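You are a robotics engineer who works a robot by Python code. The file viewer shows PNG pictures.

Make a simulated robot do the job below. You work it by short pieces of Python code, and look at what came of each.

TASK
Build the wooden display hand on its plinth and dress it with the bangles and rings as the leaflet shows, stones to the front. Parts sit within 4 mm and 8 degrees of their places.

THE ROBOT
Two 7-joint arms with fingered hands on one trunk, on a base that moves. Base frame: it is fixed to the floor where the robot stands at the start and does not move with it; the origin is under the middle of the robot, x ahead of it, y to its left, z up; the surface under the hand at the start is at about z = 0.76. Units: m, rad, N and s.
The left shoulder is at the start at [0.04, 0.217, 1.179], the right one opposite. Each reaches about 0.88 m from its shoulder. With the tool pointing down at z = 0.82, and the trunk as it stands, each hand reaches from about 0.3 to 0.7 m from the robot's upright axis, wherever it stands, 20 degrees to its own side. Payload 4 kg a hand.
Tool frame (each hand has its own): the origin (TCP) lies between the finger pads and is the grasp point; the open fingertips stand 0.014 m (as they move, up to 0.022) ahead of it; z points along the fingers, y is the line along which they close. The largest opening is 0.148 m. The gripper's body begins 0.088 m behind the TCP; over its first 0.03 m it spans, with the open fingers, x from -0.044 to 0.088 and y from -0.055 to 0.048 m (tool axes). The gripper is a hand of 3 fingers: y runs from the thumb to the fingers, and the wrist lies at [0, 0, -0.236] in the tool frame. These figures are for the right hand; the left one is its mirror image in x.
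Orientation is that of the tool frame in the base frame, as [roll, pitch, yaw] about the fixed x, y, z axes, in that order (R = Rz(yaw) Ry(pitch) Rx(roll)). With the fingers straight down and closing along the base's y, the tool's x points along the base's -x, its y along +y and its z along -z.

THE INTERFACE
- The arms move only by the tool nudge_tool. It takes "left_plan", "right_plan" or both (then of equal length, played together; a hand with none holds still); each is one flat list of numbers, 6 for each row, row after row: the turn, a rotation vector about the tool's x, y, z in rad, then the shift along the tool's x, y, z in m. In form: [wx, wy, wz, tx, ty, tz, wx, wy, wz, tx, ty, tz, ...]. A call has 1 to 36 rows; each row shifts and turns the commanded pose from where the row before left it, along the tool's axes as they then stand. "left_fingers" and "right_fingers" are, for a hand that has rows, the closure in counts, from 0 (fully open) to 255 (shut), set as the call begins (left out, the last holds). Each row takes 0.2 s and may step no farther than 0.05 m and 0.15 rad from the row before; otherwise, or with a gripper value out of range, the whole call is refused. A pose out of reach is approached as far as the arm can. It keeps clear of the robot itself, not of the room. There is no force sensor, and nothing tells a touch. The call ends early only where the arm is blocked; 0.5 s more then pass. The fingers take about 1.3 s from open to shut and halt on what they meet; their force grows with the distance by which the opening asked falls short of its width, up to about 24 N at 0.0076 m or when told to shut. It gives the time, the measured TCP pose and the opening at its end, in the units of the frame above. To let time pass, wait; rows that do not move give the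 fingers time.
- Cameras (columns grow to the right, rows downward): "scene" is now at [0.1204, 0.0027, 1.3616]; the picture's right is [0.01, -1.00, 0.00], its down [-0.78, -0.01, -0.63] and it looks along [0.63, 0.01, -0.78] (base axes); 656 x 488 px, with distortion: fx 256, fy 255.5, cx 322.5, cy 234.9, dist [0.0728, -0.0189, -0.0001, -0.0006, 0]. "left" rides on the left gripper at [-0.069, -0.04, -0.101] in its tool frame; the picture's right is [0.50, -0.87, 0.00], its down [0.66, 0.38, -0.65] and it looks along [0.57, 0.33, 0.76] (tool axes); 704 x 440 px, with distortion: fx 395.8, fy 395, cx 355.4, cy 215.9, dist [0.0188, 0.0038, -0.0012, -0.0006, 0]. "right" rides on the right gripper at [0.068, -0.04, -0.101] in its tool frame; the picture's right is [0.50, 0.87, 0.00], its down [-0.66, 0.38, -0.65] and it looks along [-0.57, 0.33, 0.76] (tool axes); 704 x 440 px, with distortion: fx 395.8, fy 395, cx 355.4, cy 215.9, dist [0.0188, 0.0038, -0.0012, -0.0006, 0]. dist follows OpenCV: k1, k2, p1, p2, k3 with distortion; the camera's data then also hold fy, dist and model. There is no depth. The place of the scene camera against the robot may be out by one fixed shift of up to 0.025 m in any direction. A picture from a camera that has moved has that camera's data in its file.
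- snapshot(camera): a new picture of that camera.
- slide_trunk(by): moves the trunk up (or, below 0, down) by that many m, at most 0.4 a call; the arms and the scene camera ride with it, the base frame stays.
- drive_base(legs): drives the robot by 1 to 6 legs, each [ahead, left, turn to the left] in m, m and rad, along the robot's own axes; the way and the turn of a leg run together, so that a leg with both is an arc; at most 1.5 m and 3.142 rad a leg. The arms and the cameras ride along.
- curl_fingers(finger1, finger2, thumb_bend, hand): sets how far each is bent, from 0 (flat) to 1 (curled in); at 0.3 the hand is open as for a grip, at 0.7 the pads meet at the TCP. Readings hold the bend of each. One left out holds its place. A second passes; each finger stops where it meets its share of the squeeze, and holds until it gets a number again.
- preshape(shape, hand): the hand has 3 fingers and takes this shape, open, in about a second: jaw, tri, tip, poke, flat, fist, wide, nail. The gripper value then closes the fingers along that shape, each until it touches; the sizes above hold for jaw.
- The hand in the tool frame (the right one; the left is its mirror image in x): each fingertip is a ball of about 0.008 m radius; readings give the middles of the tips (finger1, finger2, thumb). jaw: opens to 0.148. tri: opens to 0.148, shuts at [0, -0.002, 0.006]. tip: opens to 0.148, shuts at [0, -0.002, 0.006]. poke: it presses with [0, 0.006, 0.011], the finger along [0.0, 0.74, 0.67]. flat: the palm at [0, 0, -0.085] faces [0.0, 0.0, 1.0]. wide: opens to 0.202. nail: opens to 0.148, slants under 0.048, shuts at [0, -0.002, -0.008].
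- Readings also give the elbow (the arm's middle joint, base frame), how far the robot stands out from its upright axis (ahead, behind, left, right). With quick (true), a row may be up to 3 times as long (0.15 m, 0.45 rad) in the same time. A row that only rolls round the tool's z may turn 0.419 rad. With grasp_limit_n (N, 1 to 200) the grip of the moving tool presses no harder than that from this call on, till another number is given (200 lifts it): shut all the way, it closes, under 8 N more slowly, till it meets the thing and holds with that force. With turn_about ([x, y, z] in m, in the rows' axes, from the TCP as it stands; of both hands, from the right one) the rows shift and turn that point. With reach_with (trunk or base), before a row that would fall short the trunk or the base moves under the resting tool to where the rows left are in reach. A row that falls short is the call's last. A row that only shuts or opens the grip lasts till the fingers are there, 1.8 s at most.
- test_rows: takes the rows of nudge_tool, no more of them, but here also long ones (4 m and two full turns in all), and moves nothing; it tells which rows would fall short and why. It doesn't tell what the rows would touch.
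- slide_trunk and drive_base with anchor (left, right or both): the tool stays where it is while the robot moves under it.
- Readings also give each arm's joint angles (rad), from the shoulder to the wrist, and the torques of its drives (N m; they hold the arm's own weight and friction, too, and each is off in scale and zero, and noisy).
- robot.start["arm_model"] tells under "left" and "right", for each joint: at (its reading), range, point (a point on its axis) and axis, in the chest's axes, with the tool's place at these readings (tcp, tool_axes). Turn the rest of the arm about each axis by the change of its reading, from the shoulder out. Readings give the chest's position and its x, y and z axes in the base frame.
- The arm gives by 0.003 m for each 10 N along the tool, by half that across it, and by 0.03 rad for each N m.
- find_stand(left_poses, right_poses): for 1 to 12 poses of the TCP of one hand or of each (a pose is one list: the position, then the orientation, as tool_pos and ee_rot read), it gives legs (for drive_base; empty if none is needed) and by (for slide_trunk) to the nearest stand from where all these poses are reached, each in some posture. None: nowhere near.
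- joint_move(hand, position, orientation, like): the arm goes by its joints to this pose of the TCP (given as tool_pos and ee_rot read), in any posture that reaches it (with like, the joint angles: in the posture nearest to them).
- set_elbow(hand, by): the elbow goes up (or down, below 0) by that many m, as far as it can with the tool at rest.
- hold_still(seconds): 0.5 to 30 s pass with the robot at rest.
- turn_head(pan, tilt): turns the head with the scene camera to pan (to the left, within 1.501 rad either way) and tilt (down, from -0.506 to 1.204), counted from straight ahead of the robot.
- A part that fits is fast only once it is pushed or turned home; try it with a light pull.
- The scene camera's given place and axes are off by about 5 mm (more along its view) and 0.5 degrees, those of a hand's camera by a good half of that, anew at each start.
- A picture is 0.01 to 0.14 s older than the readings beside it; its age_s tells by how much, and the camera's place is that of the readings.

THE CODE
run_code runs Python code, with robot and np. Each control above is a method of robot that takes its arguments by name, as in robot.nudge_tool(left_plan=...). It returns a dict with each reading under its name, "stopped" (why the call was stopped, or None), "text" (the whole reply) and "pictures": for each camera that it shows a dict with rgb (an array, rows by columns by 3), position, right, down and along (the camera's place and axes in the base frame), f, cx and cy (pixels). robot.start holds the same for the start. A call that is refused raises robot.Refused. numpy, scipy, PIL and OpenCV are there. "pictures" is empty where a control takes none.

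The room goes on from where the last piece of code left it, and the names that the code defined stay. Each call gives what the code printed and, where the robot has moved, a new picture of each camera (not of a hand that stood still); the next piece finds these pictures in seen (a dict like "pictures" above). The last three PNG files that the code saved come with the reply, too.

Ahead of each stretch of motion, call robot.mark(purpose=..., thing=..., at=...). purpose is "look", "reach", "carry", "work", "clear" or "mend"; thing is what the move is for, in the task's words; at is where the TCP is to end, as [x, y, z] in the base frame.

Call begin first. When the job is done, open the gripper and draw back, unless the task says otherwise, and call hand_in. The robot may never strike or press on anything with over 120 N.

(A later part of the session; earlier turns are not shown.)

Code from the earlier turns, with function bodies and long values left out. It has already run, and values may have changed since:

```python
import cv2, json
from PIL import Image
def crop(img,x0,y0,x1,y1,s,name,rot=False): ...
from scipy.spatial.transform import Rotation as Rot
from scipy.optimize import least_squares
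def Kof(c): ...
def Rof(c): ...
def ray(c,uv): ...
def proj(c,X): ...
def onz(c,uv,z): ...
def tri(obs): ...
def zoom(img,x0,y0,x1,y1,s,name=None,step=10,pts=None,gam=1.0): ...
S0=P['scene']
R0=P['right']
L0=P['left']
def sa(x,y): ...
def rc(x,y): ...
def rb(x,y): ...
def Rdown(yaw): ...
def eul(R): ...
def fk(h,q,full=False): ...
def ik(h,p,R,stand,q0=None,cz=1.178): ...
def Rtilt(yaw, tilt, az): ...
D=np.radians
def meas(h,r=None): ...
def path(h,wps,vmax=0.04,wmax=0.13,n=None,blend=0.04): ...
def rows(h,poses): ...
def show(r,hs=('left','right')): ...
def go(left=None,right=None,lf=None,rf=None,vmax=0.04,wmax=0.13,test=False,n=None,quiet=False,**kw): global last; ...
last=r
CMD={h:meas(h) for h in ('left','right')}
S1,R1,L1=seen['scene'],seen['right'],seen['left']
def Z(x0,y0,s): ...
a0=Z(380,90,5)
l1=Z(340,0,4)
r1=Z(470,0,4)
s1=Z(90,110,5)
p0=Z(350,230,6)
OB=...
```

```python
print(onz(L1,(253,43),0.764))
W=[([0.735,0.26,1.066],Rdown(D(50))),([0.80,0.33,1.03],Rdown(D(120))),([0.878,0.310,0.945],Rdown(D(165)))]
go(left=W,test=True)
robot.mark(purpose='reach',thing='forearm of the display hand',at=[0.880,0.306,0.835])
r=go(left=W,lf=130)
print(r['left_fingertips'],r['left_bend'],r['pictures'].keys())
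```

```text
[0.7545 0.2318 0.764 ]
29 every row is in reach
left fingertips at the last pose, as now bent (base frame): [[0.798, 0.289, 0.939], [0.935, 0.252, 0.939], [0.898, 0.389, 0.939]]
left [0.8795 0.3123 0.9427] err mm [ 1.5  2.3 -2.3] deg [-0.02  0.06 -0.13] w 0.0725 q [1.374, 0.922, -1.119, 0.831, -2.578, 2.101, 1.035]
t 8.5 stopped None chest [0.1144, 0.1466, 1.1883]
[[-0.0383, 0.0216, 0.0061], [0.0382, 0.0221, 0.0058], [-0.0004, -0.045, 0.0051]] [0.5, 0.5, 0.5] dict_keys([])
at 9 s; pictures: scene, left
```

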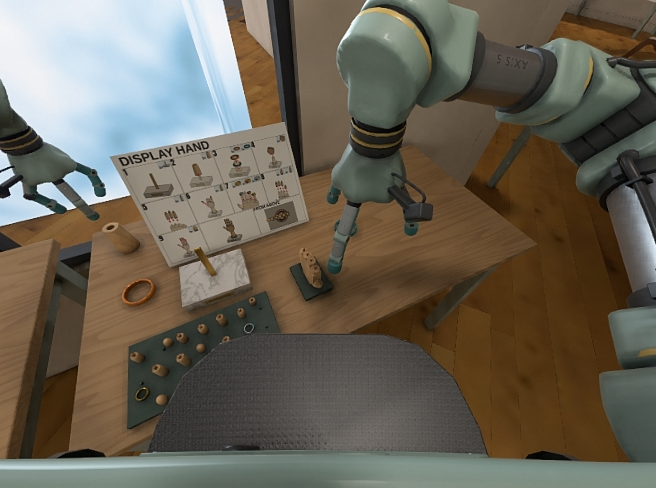

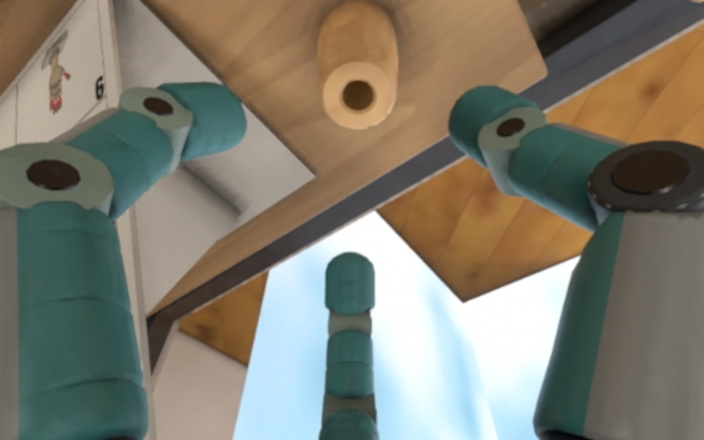

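```python
from scipy.ndimage import map_coordinates, gaussian_filter1d
L2=seen['left']; S2=seen['scene']
def rel(c,p,R): return R.T@(c['position']-p), R.T@Rof(c)
for c,rr in ((L0,robot.start),(L2,last)):
    print(rel(c,*meas('left',rr))[0])
print('cmd rel',rel(L2,*CMD['left']))
def edges(img,uv,nrm,w=4,sig=0.8):
    """strongest colour edge along each normal; returns offsets and strengths"""
    ts=np.arange(-w-2,w+2.01,0.25); tan=np.c_[-nrm[:,1],nrm[:,0]]
    prof=0
    for k in (-1,0,1):
        Pp=uv[:,None,:]+ts[None,:,None]*nrm[:,None,:]+k*tan[:,None,:]*0.8
        prof=prof+np.stack([map_coordinates(img[...,ch].astype(float),[Pp[...,1],Pp[...,0]],order=1,mode='nearest') for ch in range(3)],-1)/3
    g=np.linalg.norm(gaussian_filter1d(prof,sig*4,axis=1,order=1),axis=2)*4
    m=np.abs(ts)<=w; g2=np.where(m[None],g,-1); i=g2.argmax(1); ar=np.arange(len(i))
    a,b,c=g[ar,i-1],g[ar,i],g[ar,i+1]; ok=(b>=a)&(b>=c)
    off=ts[i]+0.25*np.where(ok,0.5*(a-c)/np.minimum(a-2*b+c,-1e-9),0)
    return off,np.where(ok,b,0)
def basis(ax):
    ax=np.array(ax,float)/np.linalg.norm(ax); e1=np.array([1.,0,0])-ax[0]*ax; e1/=np.linalg.norm(e1); return e1,np.cross(ax,e1),ax
def circ(C,r,ang,ax=(0,0,1)):
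    e1,e2,_=basis(ax); ang=np.array(ang)
    return np.array(C)+r*(np.cos(ang)[:,None]*e1+np.sin(ang)[:,None]*e2), -np.sin(ang)[:,None]*e1+np.cos(ang)[:,None]*e2
def azc(c,C,ax=(0,0,1)):
    e1,e2,_=basis(ax); d=c['position']-np.array(C); return np.arctan2(d@e2,d@e1),np.hypot(d@e1,d@e2)
def arc(c,C,r,a0,a1,n,ax=(0,0,1)):   # angles in degrees from the direction toward the camera
    az,_=azc(c,C,ax); return circ(C,r,az+np.radians(np.linspace(a0,a1,n)),ax)
def sil(c,C,r,h0,h1,n,ax=(0,0,1),sides=(1,-1)):
    az,dd=azc(c,C,ax); b=np.arccos(min(1,r/dd)); a=basis(ax)[2]; X=[]
    for s in sides:
        p=circ(C,r,[az+s*b],ax)[0][0]; X.append(p+np.linspace(h0,h1,n)[:,None]*a)
    X=np.vstack(X); return X,np.tile(a,(len(X),1))
def cat(*L): return np.vstack([l[0] for l in L]),np.vstack([l[1] for l in L])
def pn(c,X,T):
    uv=proj(c,X); t=proj(c,X+T*1e-4)-uv; t/=np.linalg.norm(t,axis=1)[:,None]; return uv,np.c_[-t[:,1],t[:,0]]
def fit(views,model,x0,ws=(5,3,2),prior=None,thr=2.0):
    x=np.array(x0,float)
    for w in ws:
        tg=[]
        for c in views:
            uv,n=pn(c,*model(x,c)); off,g=edges(c['rgb'],uv,n,w)
            H,W_=c['rgb'].shape[:2]
            ok=(g>thr)&(uv[:,0]>2)&(uv[:,1]>2)&(uv[:,0]<W_-3)&(uv[:,1]<H-3)
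            tg.append((uv+off[:,None]*n,n,ok))
        def f(y):
            o=[(((proj(c,model(y,c)[0])-t)*n).sum(1))[ok] for c,(t,n,ok) in zip(views,tg)]
            if prior is not None: o.append(prior(y))
            return np.concatenate(o)
        s=least_squares(f,x,loss='cauchy',f_scale=0.6,x_scale=1e-3,diff_step=None); x=s.x
    return x,np.median(np.abs(s.fun)),tg
def over(c,X,name,s=6,pad=25,extra=None,gam=1.0):
    uv=proj(c,X); pts=[(uv,(255,0,255))]
    if extra is not None: pts.append((extra,(0,255,0)))
    x0,y0=uv.min(0)-pad;x1,y1=uv.max(0)+pad
    s=min(s,1200/max(x1-x0,y1-y0))
    return zoom(c['rgb'],x0,y0,x1,y1,s,name,pts=pts,gam=gam)
print(onz(L2,(358.5,95),0.853))
m=lambda x,c: cat(arc(c,[x[0],x[1],0.853],x[2],0,350,36),arc(c,[x[0],x[1],0.853],x[3],0,340,18),arc(c,[x[0],x[1],x[5]],x[4],-80,80,12))
c0=onz(L2,(358.5,95),0.853)
x,e,tg=fit([L2],m,[c0[0],c0[1],0.018,0.008,0.026,0.763]);print(x,e)
over(L2,m(x,L2)[0],'a.png')
print(tri([(R0,p0(251,1004)),(L2,proj(L2,[x[0],x[1],0.853]))]))
```

```text
[-0.0679 -0.0385 -0.0981]
[-0.0688 -0.0379 -0.1004]
cmd rel (array([-0.0678, -0.0408, -0.0981]), array([[ 0.4987,  0.6561,  0.5664],
       [-0.8668,  0.3774,  0.3259],
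       [ 0.0001, -0.6535,  0.7569]]))
[0.8837 0.3087 0.853 ]
[0.8842 0.3076 0.0178 0.0075 0.0254 0.7752] 0.36141734839830686
(array([0.885 , 0.3069, 0.8535]), [[0.6, -0.4], [0.1, 2.4]])
at 9 s; pictures: a.png
```

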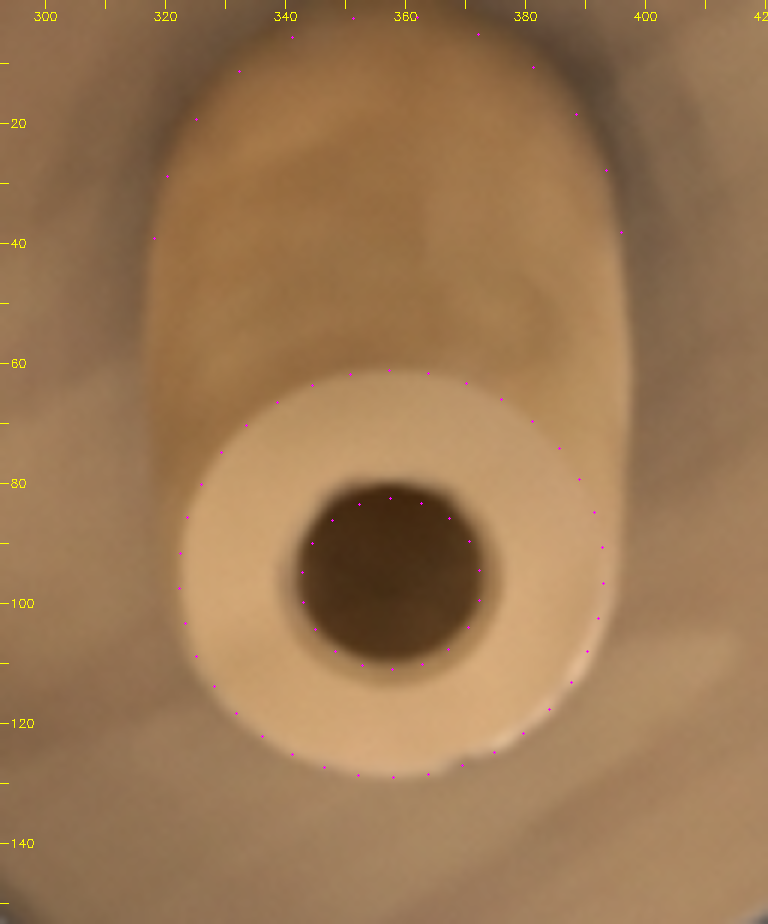

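```python
def orth(M):
    u,s,vt=np.linalg.svd(M); return u@vt
print(rel(R0,*meas('right',robot.start)))
TN={'left':np.array([-0.069,-0.04,-0.101]),'right':np.array([0.068,-0.04,-0.101])}
RN={'left':orth(rel(L0,*meas('left',robot.start))[1]+rel(L2,*meas('left'))[1]+rel(L2,*CMD['left'])[1]),'right':orth(rel(R0,*meas('right',robot.start))[1]+rel(R1,*CMD['right'])[1])}
print(RN)
def est(h,c):
    R=Rof(c)@RN[h].T; return c['position']-R@TN[h],R
def snap(h):
    c=robot.snapshot(camera=h)['pictures'][h]; c['cam']=h; return c
def cmp(h,c):
    p,R=est(h,c); print(h,'cam-tool',p,'vs cmd mm',np.round((p-CMD[h][0])*1e3,1),'deg',np.round(np.degrees(Rot.from_matrix(R@CMD[h][1].T).as_rotvec()),2))
cmp('left',L2)
CMD['left']=est('left',L2)
robot.mark(purpose='reach',thing='forearm of the display hand',at=[0.884,0.3075,0.837])
r=go(left=[([0.884,0.3075,0.90],Rdown(D(165))),([0.884,0.3075,0.837],Rdown(D(165)))],vmax=0.025)
L3=snap('left'); cmp('left',L3)
```

```text
(array([ 0.0683, -0.0404, -0.1017]), array([[ 0.5   , -0.6545, -0.5671],
       [ 0.866 ,  0.3779,  0.3273],
       [ 0.0001, -0.6548,  0.7558]]))
{'left': array([[ 0.4983,  0.656 ,  0.5669],
       [-0.867 ,  0.3768,  0.326 ],
       [ 0.0003, -0.654 ,  0.7565]]), 'right': array([[ 0.5   , -0.6555, -0.566 ],
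       [ 0.866 ,  0.3786,  0.3267],
       [ 0.0001, -0.6535,  0.7569]])}
left cam-tool [0.8793 0.3104 0.942 ] vs cmd mm [ 1.3  0.4 -3. ] deg [ 0.03  0.02 -0.03]
left [0.8824 0.308  0.8413] err mm [-1.6  0.5  4.3] deg [ 0.1   0.03 -0.13] w 0.0725 q [1.201, 0.848, -1.072, 0.703, -2.473, 1.84, 1.108]
t 11.3 stopped None chest [0.1133, 0.1475, 1.183]
left cam-tool [0.8815 0.3083 0.8382] vs cmd mm [-2.5  0.8  1.2] deg [ 0.12  0.07 -0.14]
at 11 s; pictures: scene, left
```

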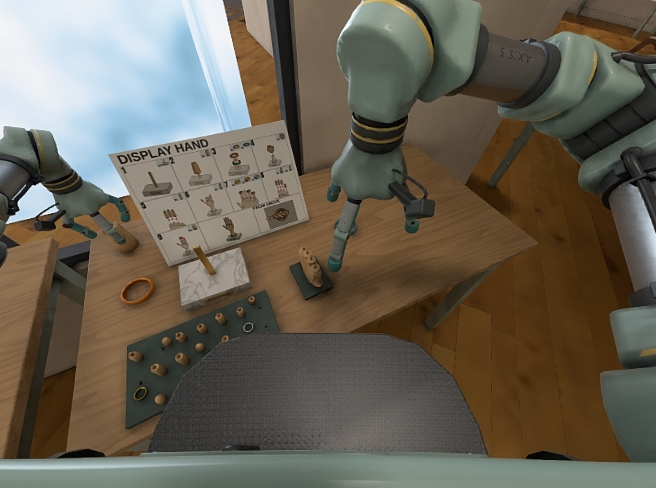

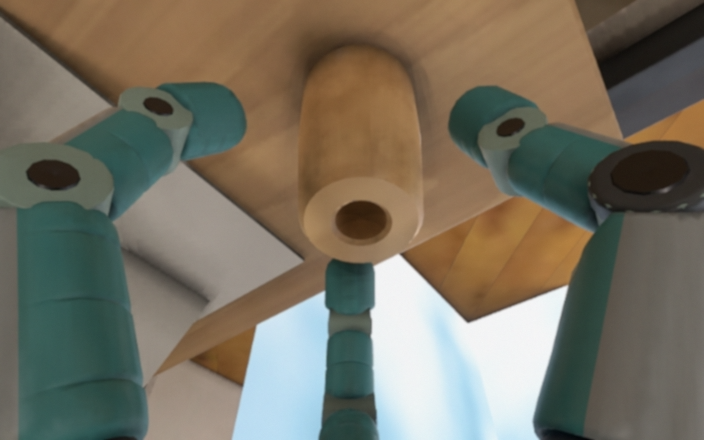

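```python
c0=onz(L3,(362.5,221),0.853)
m=lambda x,c: cat(arc(c,[x[0],x[1],0.853],x[2],0,350,36))
x,e,tg=fit([L3],m,[c0[0],c0[1],0.018]);print(x,e)
x2,e,tg=fit([L2],m,[0.8842,0.3076,0.018]);print(x2,e)
print(tri([(L3,proj(L3,[x[0],x[1],0.853])),(L2,proj(L2,[x2[0],x2[1],0.853]))]))
def toolcam(h,img,t=None,R=None):
    R=RN[h] if R is None else R
    c=dict(L0 if h=='left' else R0); c.update(position=TN[h] if t is None else t,right=R[:,0],down=R[:,1],along=R[:,2],rgb=img); return c
def ball(c,C,r,n=36,a0=0,a1=350):
    d=np.array(C)-c['position']; L=np.linalg.norm(d); d/=L
    e1=Rof(c)[:,0]-d*(d@Rof(c)[:,0]); e1/=np.linalg.norm(e1); e2=np.cross(d,e1)
    a=np.radians(np.linspace(a0,a1,n)); rr=r*np.sqrt(1-(r/L)**2)
    return np.array(C)-d*r*r/L+rr*(np.cos(a)[:,None]*e1+np.sin(a)[:,None]*e2), -np.sin(a)[:,None]*e1+np.cos(a)[:,None]*e2
tc=toolcam('left',L3['rgb'])
print(last['left_fingertips'])
X=np.vstack([ball(tc,t,0.008)[0] for t in last['left_fingertips']]+[[[0,0,0.006]]])
over(tc,X,'a.png')
tc=toolcam('left',L0['rgb'])
X=np.vstack([ball(tc,t,0.008)[0] for t in robot.start['left_fingertips']]+[[[0,0,0.006]]])
over(tc,X,'b.png')
```

```text
[0.8815 0.3113 0.017 ] 0.30639587762003434
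[0.8843 0.3076 0.0178] 0.26348130639341455
(array([0.8878, 0.3047, 0.8429]), [[-1.2, 0.0], [0.7, -0.0]])
[[-0.0383, 0.0216, 0.0061], [0.0382, 0.0221, 0.0058], [-0.0004, -0.045, 0.0051]]
at 11 s; pictures: a.png, b.png
```

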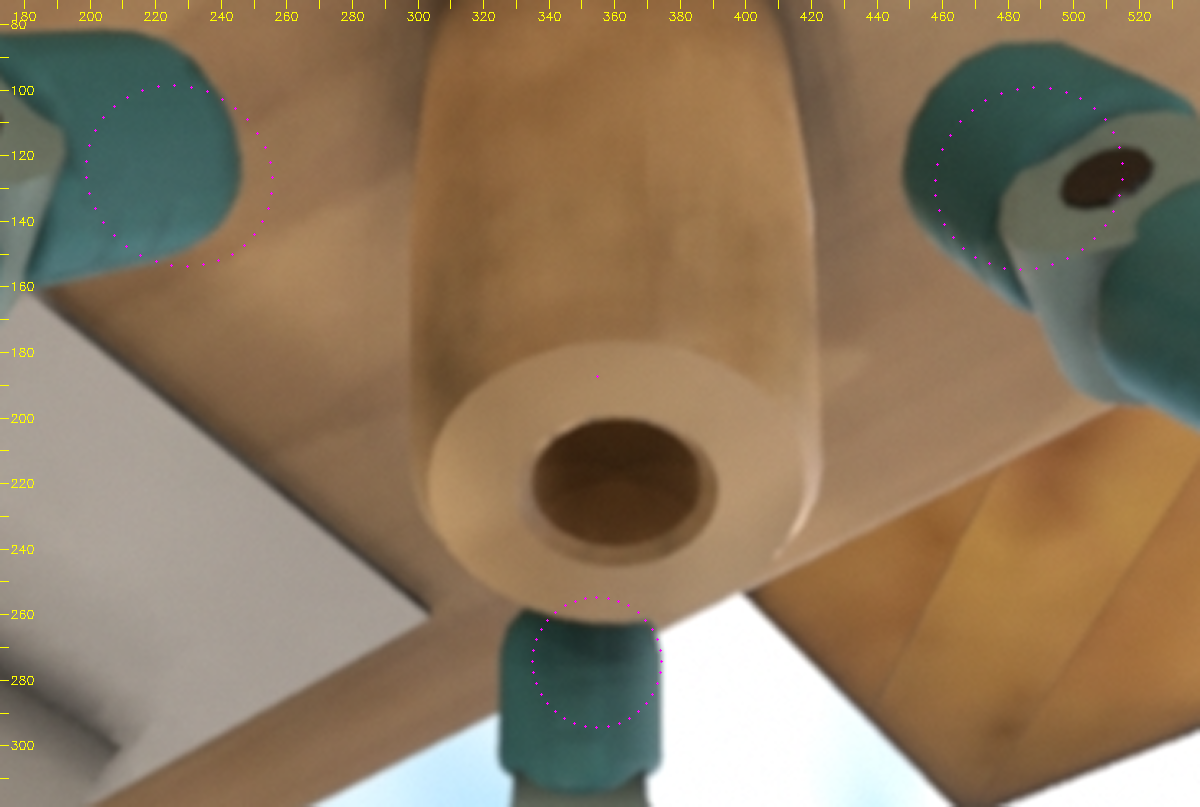

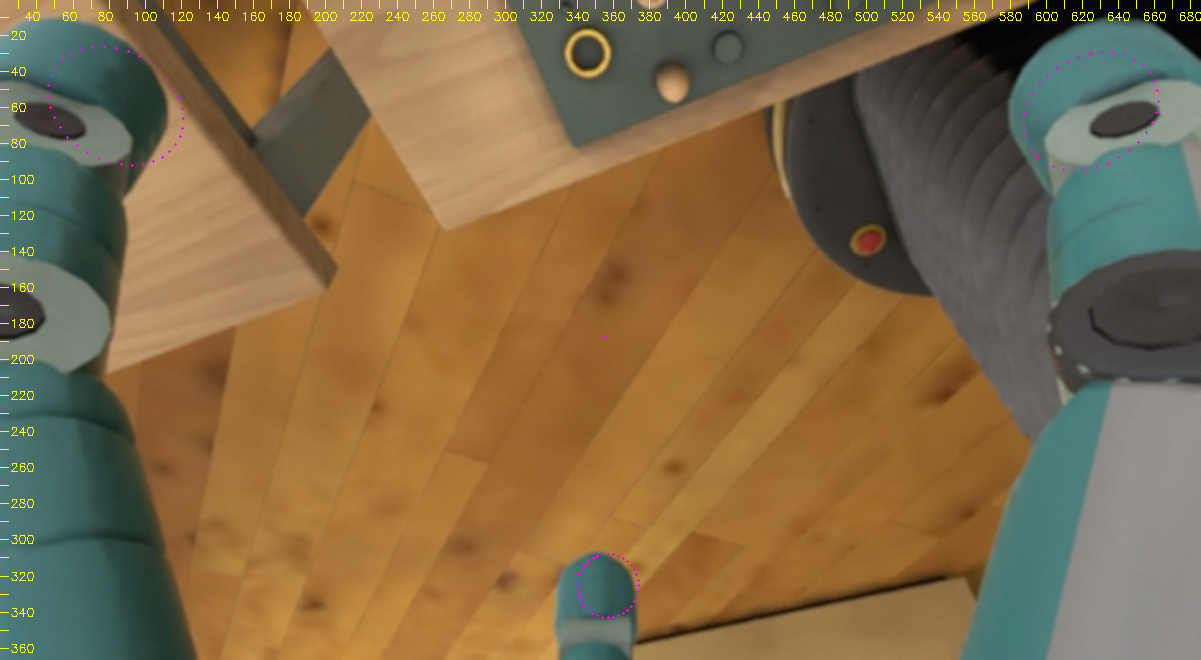

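```python
tgt=CMD['left'][0]+np.array([0.0072,-0.0018,-0.007])
robot.mark(purpose='reach',thing='forearm of the display hand',at=tgt.tolist())
r=go(left=[(tgt,Rdown(D(165)))],n=2)
L4=snap('left'); cmp('left',L4)
def grip(h,val,lim=None,n=1):
    global last
    a={h+'_plan':[0.]*6*n,h+'_fingers':int(val)}
    if lim: a['grasp_limit_n']=lim
    r=robot.nudge_tool(**a); last=r; show(r,[h]); print(r[h+'_fingertips'],r[h+'_bend']); return r
m=lambda x,c: cat(arc(c,[x[0],x[1],x[2]],0.0185,0,350,36))
x,e,tg=fit([L4],m,[0.8868,0.3055,0.845]);print(x,e,proj(L4,x))
```

```text
left [0.8876 0.305  0.8339] err mm [-3.6 -0.7  3.9] deg [ 0.01  0.17 -0.18] w 0.0725 q [1.218, 0.801, -1.072, 0.595, -2.471, 1.81, 1.066]
t 12.2 stopped None chest [0.1135, 0.1471, 1.183]
left cam-tool [0.889  0.305  0.8324] vs cmd mm [-2.2 -0.7  2.4] deg [ 0.05  0.15 -0.29]
[0.8878 0.3057 0.8451] 0.14927108039286666 [352.9987 220.9758]
at 12 s; pictures: scene, left
```

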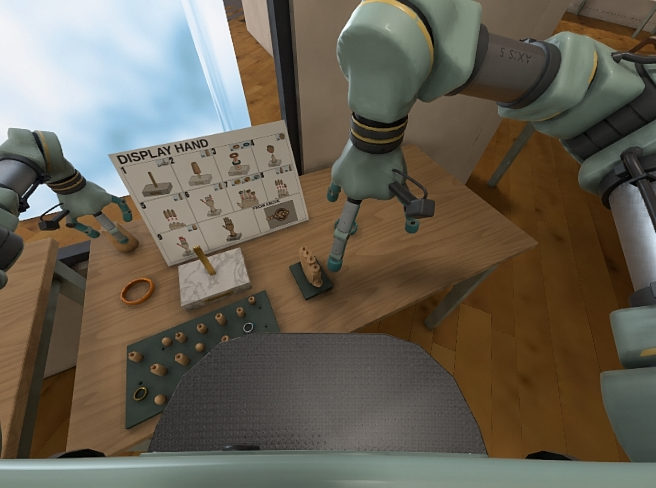

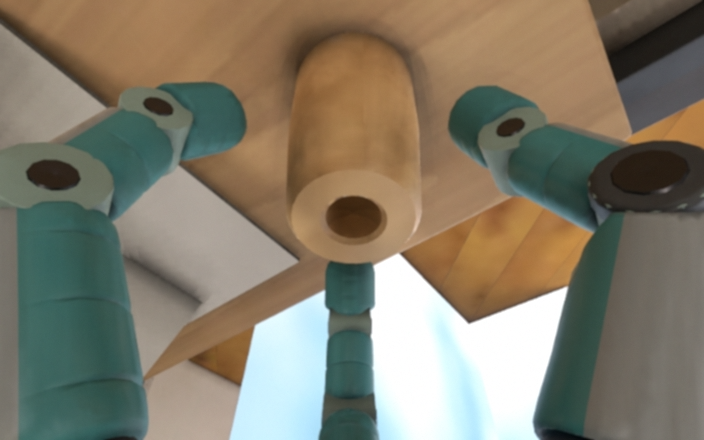

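```python
r=grip('left',255,12)
L5=snap('left'); cmp('left',L5)
tc=toolcam('left',L5['rgb'])
tc4=toolcam('left',L4['rgb'])
x4,e,tg=fit([tc4],m,[0,0,-0.013]);print(x4,e)
x,e,tg=fit([tc],m,x4,ws=(8,4,2));print(x,e)
over(tc,np.vstack([m(x,tc)[0]]+[ball(tc,t,0.008)[0] for t in last['left_fingertips']]),'a.png',pad=80)
```

```text
left [0.8878 0.3053 0.8337] err mm [-3.4 -0.4  3.7] deg [-0.02  0.06 -0.13] w 0.0407 q [1.218, 0.801, -1.072, 0.595, -2.471, 1.81, 1.068]
t 14.1 stopped None chest [0.1136, 0.1475, 1.183]
[[-0.023, 0.0134, 0.0052], [0.0224, 0.0122, 0.0062], [-0.0003, -0.0285, 0.0051]] [0.6, 0.61, 0.58]
left cam-tool [0.8893 0.3053 0.8321] vs cmd mm [-1.9 -0.4  2.1] deg [ 0.08  0.1  -0.25]
[-0.0015 -0.0004 -0.0128] 0.14470869979375467
[-0.0009  0.0005 -0.0134] 0.15276981204566215
at 14 s; pictures: scene, left, a.png
```

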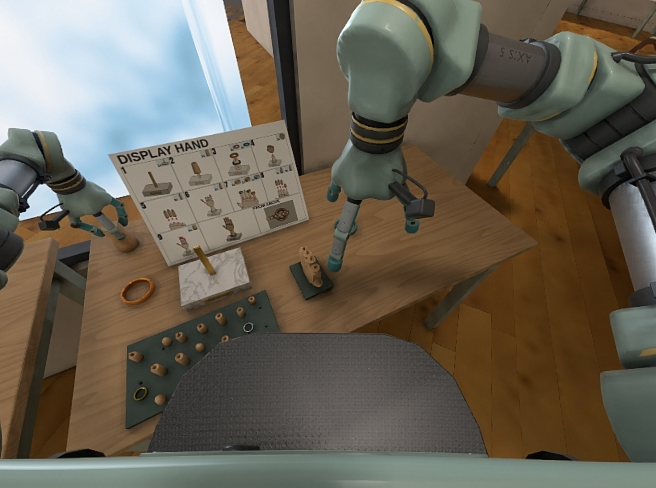

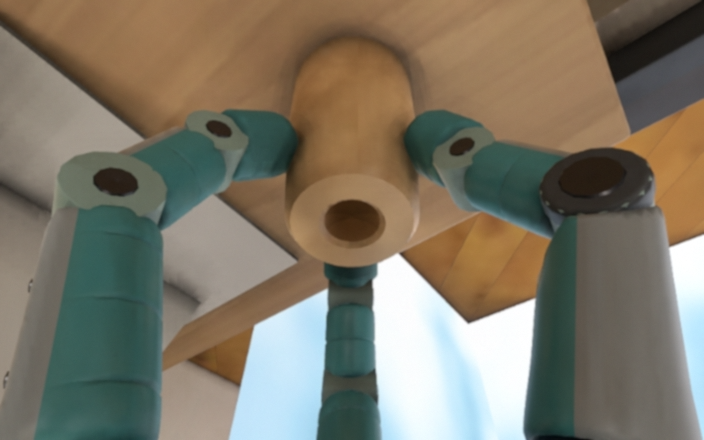

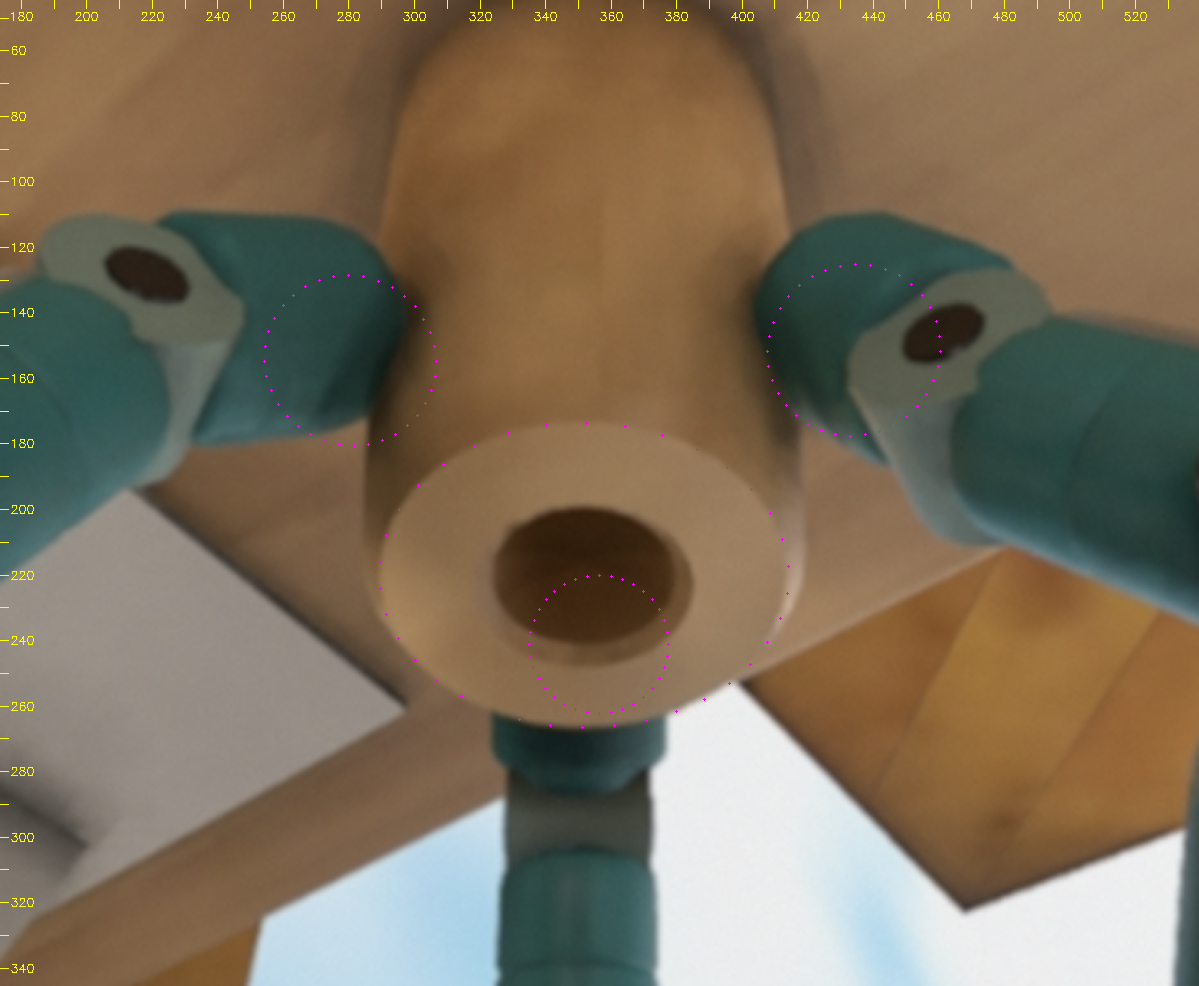

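```python
CMD['right']=est('right',snap('right'))
WL=[(CMD['left'][0]+[-0.002,0,0.04],Rdown(D(165)),0.02),([0.75,0.32,0.97],Rdown(D(168)),0.06),([0.645,0.215,1.003],Rdown(D(171)))]
WR=[([0.50,-0.13,0.99],Rdown(D(45)))]
go(left=WL,right=WR,test=True)
robot.mark(purpose='carry',thing='forearm onto the post of the plinth',at=[0.642,0.138,0.865])
r=go(left=WL,right=WR,rf=90,vmax=0.03)
L6=snap('left');R6=snap('right');cmp('left',L6);cmp('right',R6)
```

```text
13 every row is in reach
left fingertips at the last pose, as now bent (base frame): [[0.618, 0.205, 1.001], [0.663, 0.199, 1.0], [0.647, 0.243, 1.001]]
right fingertips at the last pose, as now bent (base frame): [[0.419, -0.153, 0.984], [0.52, -0.052, 0.984], [0.557, -0.19, 0.984]]
left [0.6424 0.2136 1.007 ] err mm [-2.6 -1.4  4. ] deg [-0.04  0.3  -0.17] w 0.0398 q [1.356, 1.126, -1.066, 2.042, -2.429, 2.414, 1.974]
right [ 0.4995 -0.1314  0.9899] err mm [-0.5 -1.4 -0.1] deg [-0.06  0.19 -0.39] w 0.0955 q [1.71, 0.283, -1.614, 1.677, -2.046, 1.887, 0.998]
t 18.4 stopped None chest [0.1137, 0.1468, 1.1798]
left cam-tool [0.6434 0.2146 1.005 ] vs cmd mm [-1.6 -0.4  2. ] deg [ 0.05  0.37 -0.36]
right cam-tool [ 0.4972 -0.1326  0.9914] vs cmd mm [-2.8 -2.6  1.4] deg [-0.05  0.01 -0.43]
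at 18 s; pictures: scene, right, left
```

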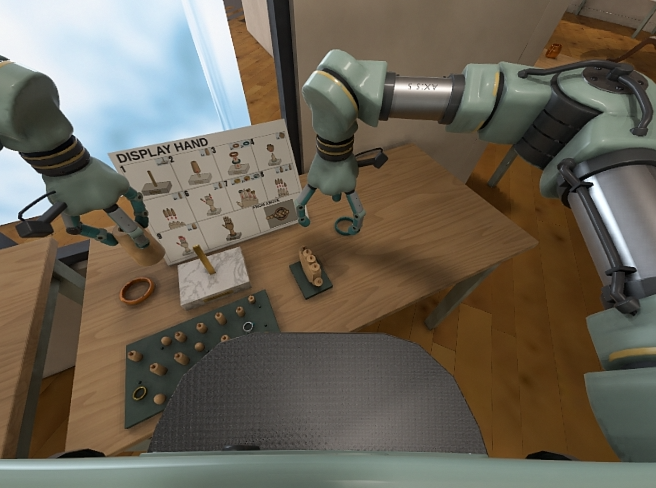

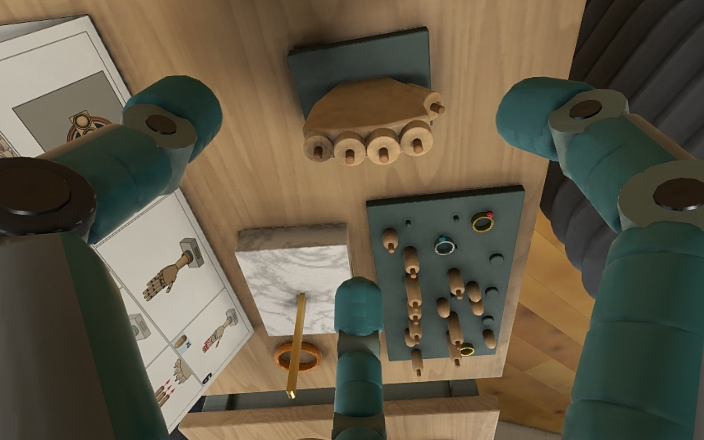

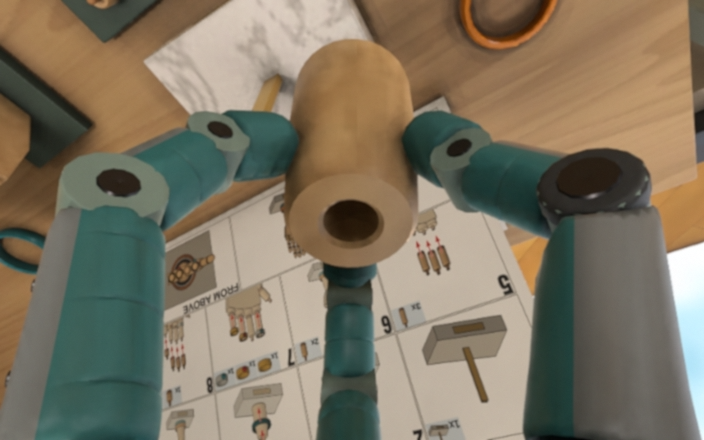

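```python
zoom(R6['rgb'],225,210,365,410,6,'a.png')
zoom(R6['rgb'],280,15,460,180,6,'b.png')
zoom(L6['rgb'],130,0,430,130,4,'c.png')
```

```text
at 18 s; pictures: a.png, b.png, c.png
```

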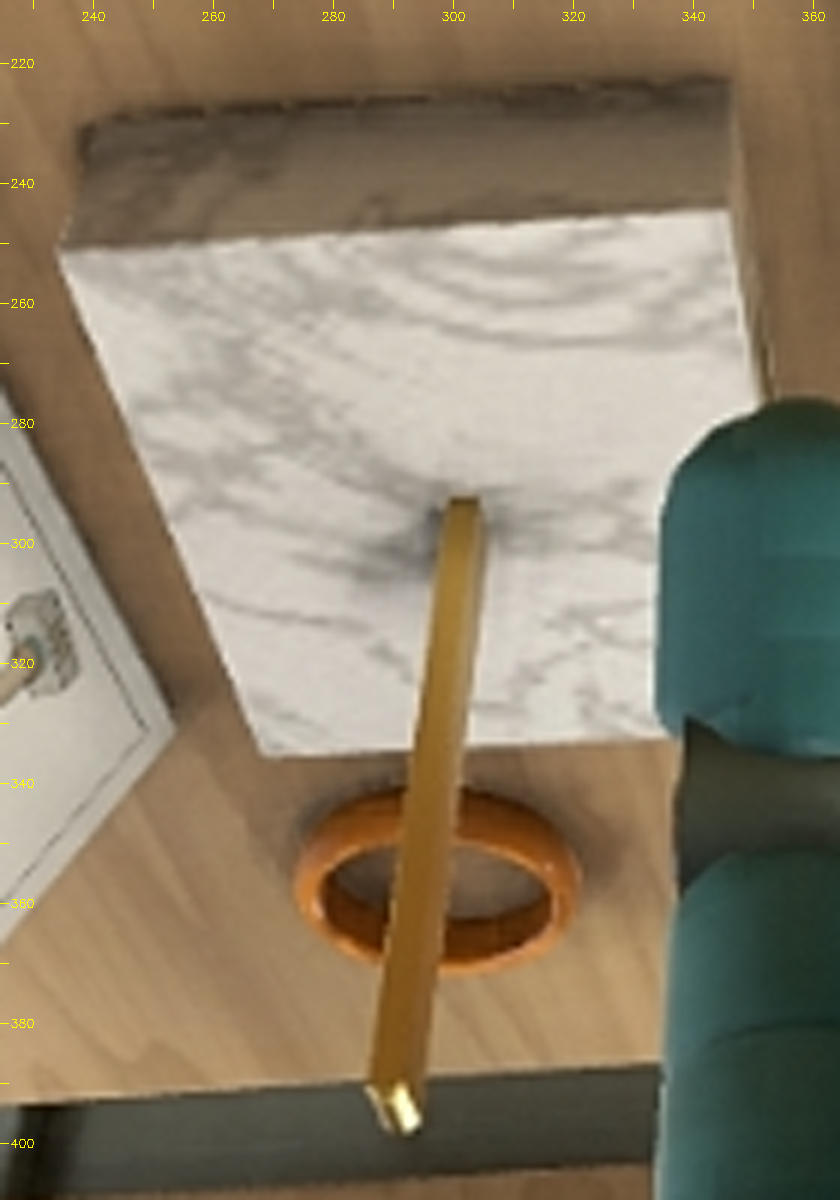

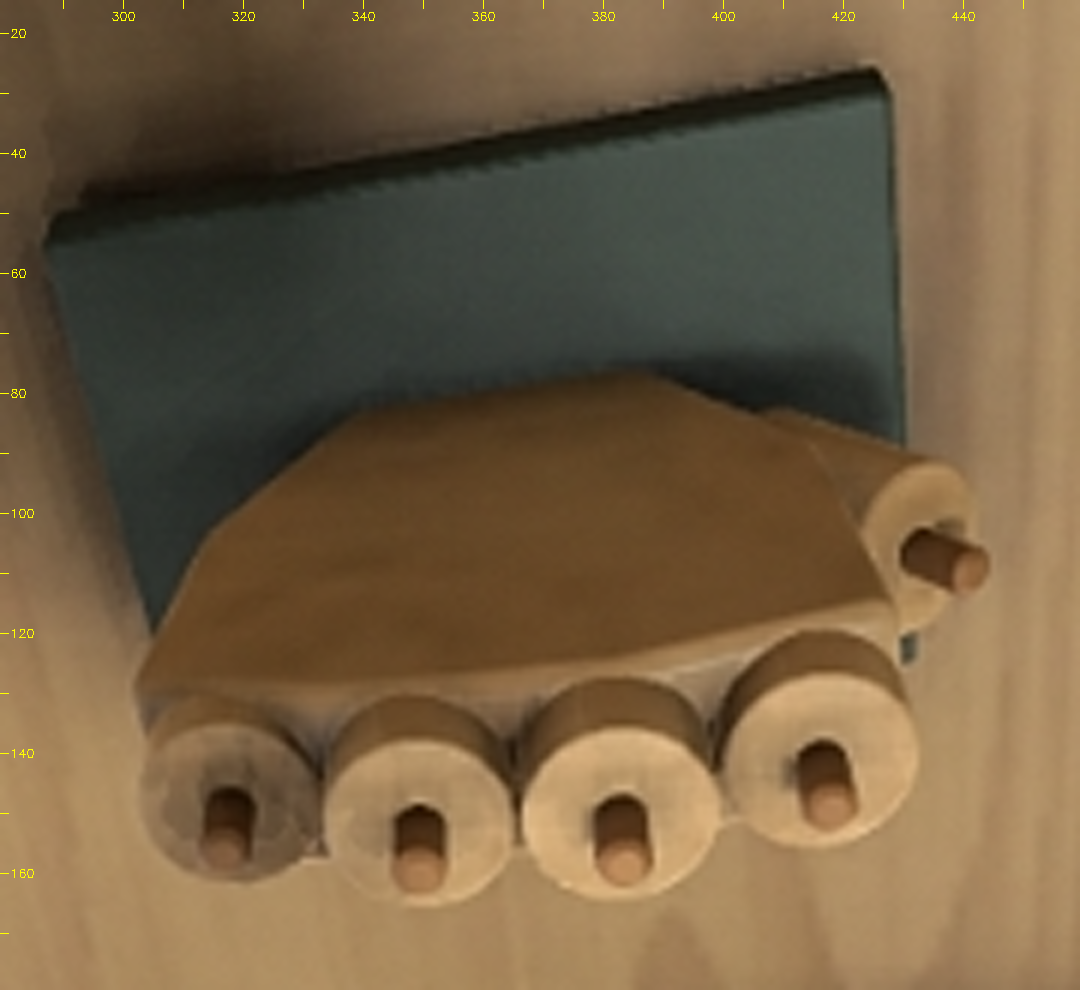

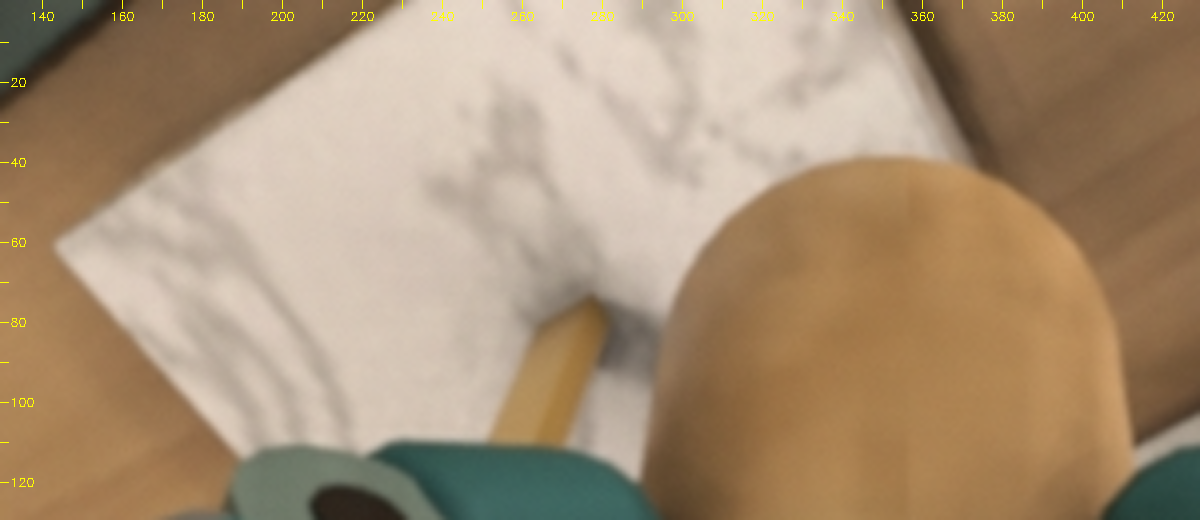

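```python
zoom(R6['rgb'],360,175,540,385,6,'a.png')
def mosaic(items,name,s=8,h=14,cols=6):
    tiles=[]
    for lab,c,uv in items:
        u,v=uv; M=np.array([[1/s,0,u-h],[0,1/s,v-h]],float)
        t=cv2.warpAffine(c['rgb'],M,(2*h*s,2*h*s),flags=cv2.INTER_CUBIC|cv2.WARP_INVERSE_MAP)
        t=np.ascontiguousarray(t); cv2.circle(t,(h*s,h*s),2,(255,0,255),-1); cv2.putText(t,lab,(3,14),0,0.45,(255,255,0),1); t[0]=255;t[:,0]=255; tiles.append(t)
    while len(tiles)%cols: tiles.append(np.zeros_like(tiles[0]))
    Image.fromarray(np.vstack([np.hstack(tiles[i:i+cols]) for i in range(0,len(tiles),cols)])).save(name)
mosaic([('R0 NR',R0,rc(1077,499)),('R0 FR',R0,rb(340,738)),('R0 FL',R0,rc(975,112)),('R0 BR',R0,rb(1015,1040)),('R1 BR',R1,(316,235)),('R6 BR',R6,(88,15)),
('L1 BL',L1,(253,43)),('L6 BL',L6,(444,96)),('L1 FL',L1,(299,48)),('R0 trayFR',R0,rc(1099,645)),('R0 trayNR',R0,rc(708,1060)),('L6 trayFR',L6,(105,42))],'b.png',s=7)
```

```text
at 18 s; pictures: a.png, b.png
```

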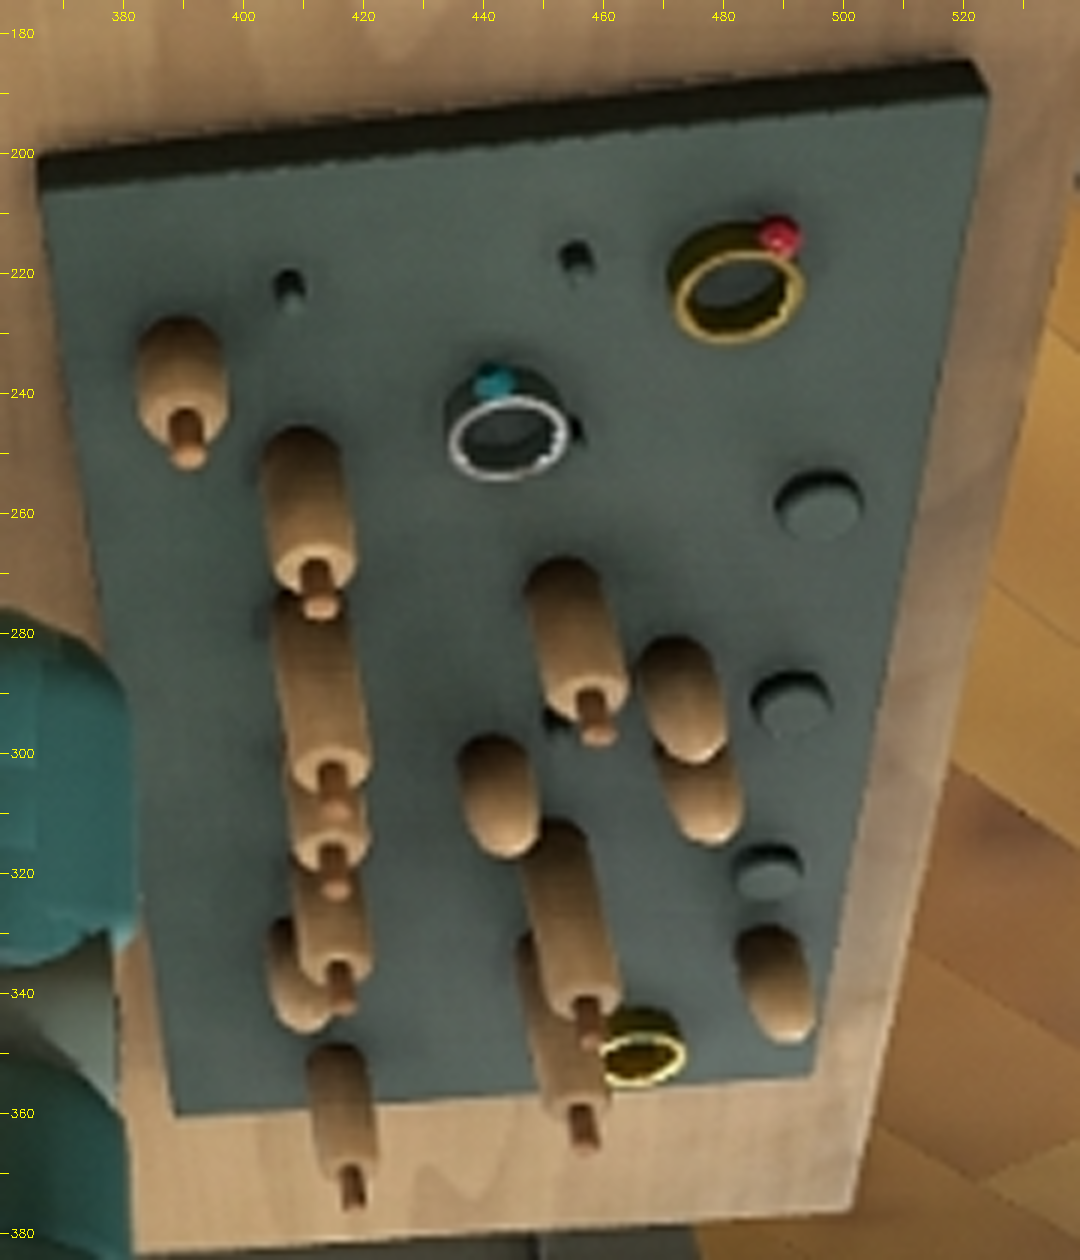

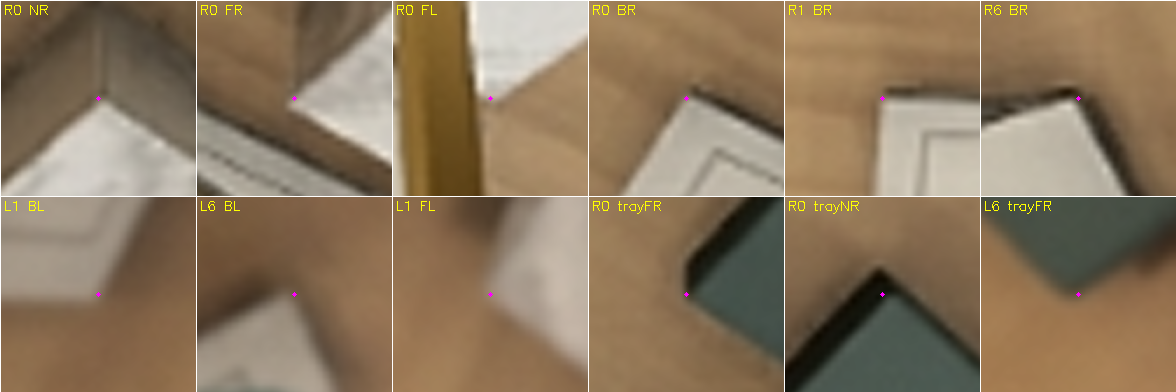

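```python
t6=Z(360,175,6); q6=Z(225,210,6); h6=Z(280,15,6); k6=Z(130,0,4); h0=Z(210,20,7); h1=Z(345,45,7)
VW={'R0':R0,'R1':R1,'R6':R6,'L0':L0,'L1':L1,'L6':L6,'L2':L2,'L3':L3,'L4':L4}
def add(p,**k): PT.setdefault(p,{}).update(k)
PT={}
ad=lambda a,dx,dy:(a[0]+dx,a[1]+dy)
add('S',R0=a0(108,491),L1=l1(879,82),R1=r1(317,521),R6=t6(190,457))
add('M1',R0=a0(272,526),L1=l1(834,277),R1=r1(488,475),R6=t6(321,607))
add('L1',R0=a0(409,647),L1=l1(698,453),R6=t6(336,807))
add('M2',R0=a0(518,697),L1=l1(548,562),R6=t6(337,888))
add('M3',R0=a0(630,773),L1=l1(432,679),R6=t6(344,1006))
add('M4',R0=a0(829,907),L1=l1(228,876),R6=t6(355,1208))
add('M5',R0=a0(567,481),L1=l1(818,535),R6=t6(599,735))
add('L2',R0=a0(817,690),L1=l1(574,789),R6=t6(592,1042))
add('L3',R0=a0(920,768),L1=l1(464,883),R6=t6(587,1150))
add('trayFL',R0=a0(717,915),L1=l1(67,780),R6=t6(175,1118))
add('trayNL',L1=l1(441,984),L0=(338.3,83.0),R6=t6(811,1074))
add('trayFR',R0=ad(rc(1099,645),0.3,0),R1=r1(119,526),R6=t6(43,195),L6=(103.7,42.6))
add('trayNR',R0=ad(rc(708,1060),0.3,-1.2),R6=t6(987,97))
add('plNL',R0=a0(380,862),L1=l1(234,484))
add('plNR',R0=rc(1077,499),R1=r1(215,654),R6=q6(727,208),L6=k6(53,244))
add('plFR',R0=ad(rb(340,738),-1,0.5),R1=r1(72,954),R6=q6(58,254))
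add('plFL',R0=ad(rc(975,112),0,1.8),R6=q6(263,758),L1=(298,48.3))
add('post',R0=p0(248,620),L1=l1(341,258),R6=q6(400,1110))
add('gold',R0=a0(1018,676),L1=l1(399,900),L0=(345.6,30.2),R6=t6(639,1058))
add('silver',R0=a0(350,329),L1=l1(906,296),R6=t6(509,438))
add('red',R0=a0(387,130),R1=r1(435,89),R6=t6(738,297))
add('lfBR',R0=ad(rb(1015,1040),0.3,-0.3),R1=(316,234.8),R6=(87.8,14.5))
add('lfBL',L1=(252.7,44.5),L6=(443.5,95),R6=q6(176,728))
add('disc3',R0=a0(955,479),L0=(423.3,27.3),R6=t6(768,877))
add('disc1',R0=a0(647,213),L1=l1(937,515),R6=t6(821,512))
add('pThumb',R0=h0(662,428),R1=h1(412,268),R6=h6(969,570))
add('pIdx',R0=h0(532,733),R1=h1(428,604),R6=h6(832,806))
add('pMid',R0=h0(436,884),R1=h1(407,783),R6=h6(626,863))
add('pRing',R0=h0(360,988),R1=h1(384,909),R6=h6(418,872))
add('pLit',R0=h0(301,1059),R1=h1(358,998),R6=h6(226,847))
add('fore',R0=p0(251,1004),L2=proj(L2,[x2[0],x2[1],0.853]),L3=proj(L3,[0.8815,0.3113,0.853]),L4=(353.0,220.98))
HE={'left':np.zeros(6),'right':np.zeros(6)}   # correction in the camera's own axes: shift, turn
def adj(c,d):
    R=Rof(c); R2=R@Rot.from_rotvec(d[3:]).as_matrix(); o=dict(c)
    o.update(position=c['position']+R@d[:3],right=R2[:,0],down=R2[:,1],along=R2[:,2]); return o
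def hand_of(n): return 'left' if n[0]=='L' else 'right'
def ba(sp=0.0006,sr=0.0015,spx=0.4,verbose=True):
    vn=[v for v in VW if any(v in o for o in PT.values())]; pn_=list(PT)
    X0=np.array([tri([(VW[v],uv) for v,uv in PT[p].items()])[0] for p in pn_])
    idx={v:[i for i,p in enumerate(pn_) if v in PT[p]] for v in vn}; uv={v:np.array([PT[pn_[i]][v] for i in idx[v]]) for v in vn}
    nv=len(vn)
    def un(x): return {'left':x[:6],'right':x[6:12]},x[12:12+6*nv].reshape(nv,6),x[12+6*nv:].reshape(-1,3)
    def f(x):
        he,dv,X=un(x); o=[]
        for j,v in enumerate(vn): o.append(((proj(adj(VW[v],he[hand_of(v)]+dv[j]),X[idx[v]])-uv[v])/spx).ravel())
        o.append((dv/np.array([sp]*3+[sr]*3)).ravel()); o.append(x[:12]/np.array(([0.002]*3+[0.004]*3)*2))
        return np.concatenate(o)
    s=least_squares(f,np.r_[np.zeros(12+6*nv),X0.ravel()],x_scale=1e-3,loss='soft_l1',f_scale=2)
    he,dv,X=un(s.x)
    cov=np.linalg.inv(s.jac.T@s.jac)
    if verbose:
        print('cost',s.cost,'HE mm/mrad',he['left']*1e3,he['right']*1e3,'sd',np.sqrt(np.diag(cov))[:12]*1e3)
        for j,v in enumerate(vn):
            e=proj(adj(VW[v],he[hand_of(v)]+dv[j]),X[idx[v]])-uv[v]; print(v,np.round(dv[j]*1e3,1),'rms',np.round(np.sqrt((e**2).mean()),2),'worst',pn_[idx[v][np.abs(e).max(1).argmax()]],np.round(np.abs(e).max(),1))
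    return he,dict(zip(vn,dv)),dict(zip(pn_,X))
HE,DV,XP=ba()
for k,v in XP.items(): print(k,v)
```

```text
cost 39.37806744057367 HE mm/mrad [ 3.1349  1.4107 -1.7594 -0.4014 -1.0993  3.6781] [-0.4225 -3.3611  0.5339  1.9407 -0.0486  1.3091] sd [1.2344 1.2574 1.4094 2.1897 2.7084 2.4077 0.863  1.5604 1.4046 1.9299 1.757  2.0881]
R0 [ 0.3 -0.  -0.5  0.3  0.5  0.8] rms 0.25 worst trayNR 0.7
R1 [ 0.1  0.   0.4 -0.4 -0.2 -0.3] rms 0.13 worst plFR 0.3
R6 [-0.5 -0.2  0.1  0.4 -0.3 -0.4] rms 0.25 worst trayNR 0.7
L0 [-0.1 -0.  -0.   0.1 -0.1 -0. ] rms 0.14 worst gold 0.2
L1 [ 0.3  0.2 -0.2 -0.1 -0.2  0.6] rms 0.31 worst trayFL 1.4
L6 [ 0.   0.2  0.1 -0.3 -0.  -0.2] rms 0.22 worst plNR 0.4
L2 [ 0.4 -0.2 -0.1  0.3  0.5  0.1] rms 0.07 worst fore 0.1
L3 [-0.1  0.4 -0.  -0.3 -0.   0. ] rms 0.04 worst fore 0.1
L4 [-0.3 -0.5  0.   0.3 -0.2  0. ] rms 0.05 worst fore 0.1
S [0.52   0.0827 0.8015]
M1 [0.5041 0.1165 0.8112]
L1 [0.51   0.1595 0.8232]
M2 [0.5162 0.2027 0.8112]
M3 [0.522  0.2452 0.8116]
M4 [0.5346 0.3315 0.8106]
M5 [0.4603 0.1667 0.8112]
L2 [0.4724 0.2524 0.8235]
L3 [0.4785 0.2945 0.8237]
trayFL [0.5792 0.3503 0.7708]
trayNL [0.4208 0.3715 0.7714]
trayFR [0.5354 0.0433 0.7711]
trayNR [0.3781 0.0641 0.7718]
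plNL [0.5934 0.2263 0.7947]
plNR [0.5647 0.0688 0.7938]
plFR [0.6827 0.048  0.7931]
plFL [0.7115 0.2045 0.7955]
post [0.6377 0.1367 0.9123]
gold [0.4623 0.3379 0.7802]
silver [0.4657 0.1161 0.7796]
red [0.4225 0.0915 0.7799]
lfBR [ 0.6946 -0.1854  0.7588]
lfBL [0.7517 0.2328 0.7625]
disc3 [0.4273 0.2756 0.7761]
disc1 [0.4102 0.1569 0.7759]
pThumb [ 0.4517 -0.0714  0.8228]
pIdx [ 0.4738 -0.0734  0.8706]
pMid [ 0.4958 -0.0758  0.8759]
pRing [ 0.518  -0.078   0.8714]
pLit [ 0.54   -0.0802  0.8608]
fore [0.8892 0.3079 0.8472]
at 18 s; pictures: none, as the robot has not moved
```

```python
def cal(c,h): return adj(c,HE[h])
def tcam(c,h): return cal(toolcam(h,c['rgb']),h)
c4=cal(L4,'left')
mf=lambda x,c: cat(arc(c,[x[0],x[1],x[2]],0.0185,0,350,36),arc(c,[x[0],x[1],x[2]-x[3]],x[4],-60,60,16))
x,e,tg=fit([c4],mf,[0.8892,0.3079,0.8472,0.085,0.026],ws=(8,4,2));print(x,e)
ia=over(c4,mf(x,c4)[0],None,s=3)
FL_,FR_=x[3],x[4]
mh=lambda x,c: cat(arc(c,x[:3],0.0185,0,350,36),arc(c,[x[3],x[4],x[2]+FL_],FR_,-60,60,16))
for c in (L5,L6):
    tc=tcam(c,'left'); y,e,tg=fit([tc],mh,[0.001,0,-0.015,0.001,0],ws=(8,4,2));print(y,e)
ib=over(tc,mh(y,tc)[0],'b.png',s=4); Image.fromarray(ia).save('a.png')
fore_bot=np.array([y[3],y[4],y[2]+FL_])
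```

```text
[0.8899 0.3078 0.8473 0.0898 0.027 ] 0.24858231977684314
[ 0.0005 -0.0022 -0.0158  0.0022 -0.0009] 0.1804228623740548
[ 0.0005 -0.0018 -0.0155  0.0016 -0.0013] 0.18173548127622685
at 18 s; pictures: b.png, a.png
```

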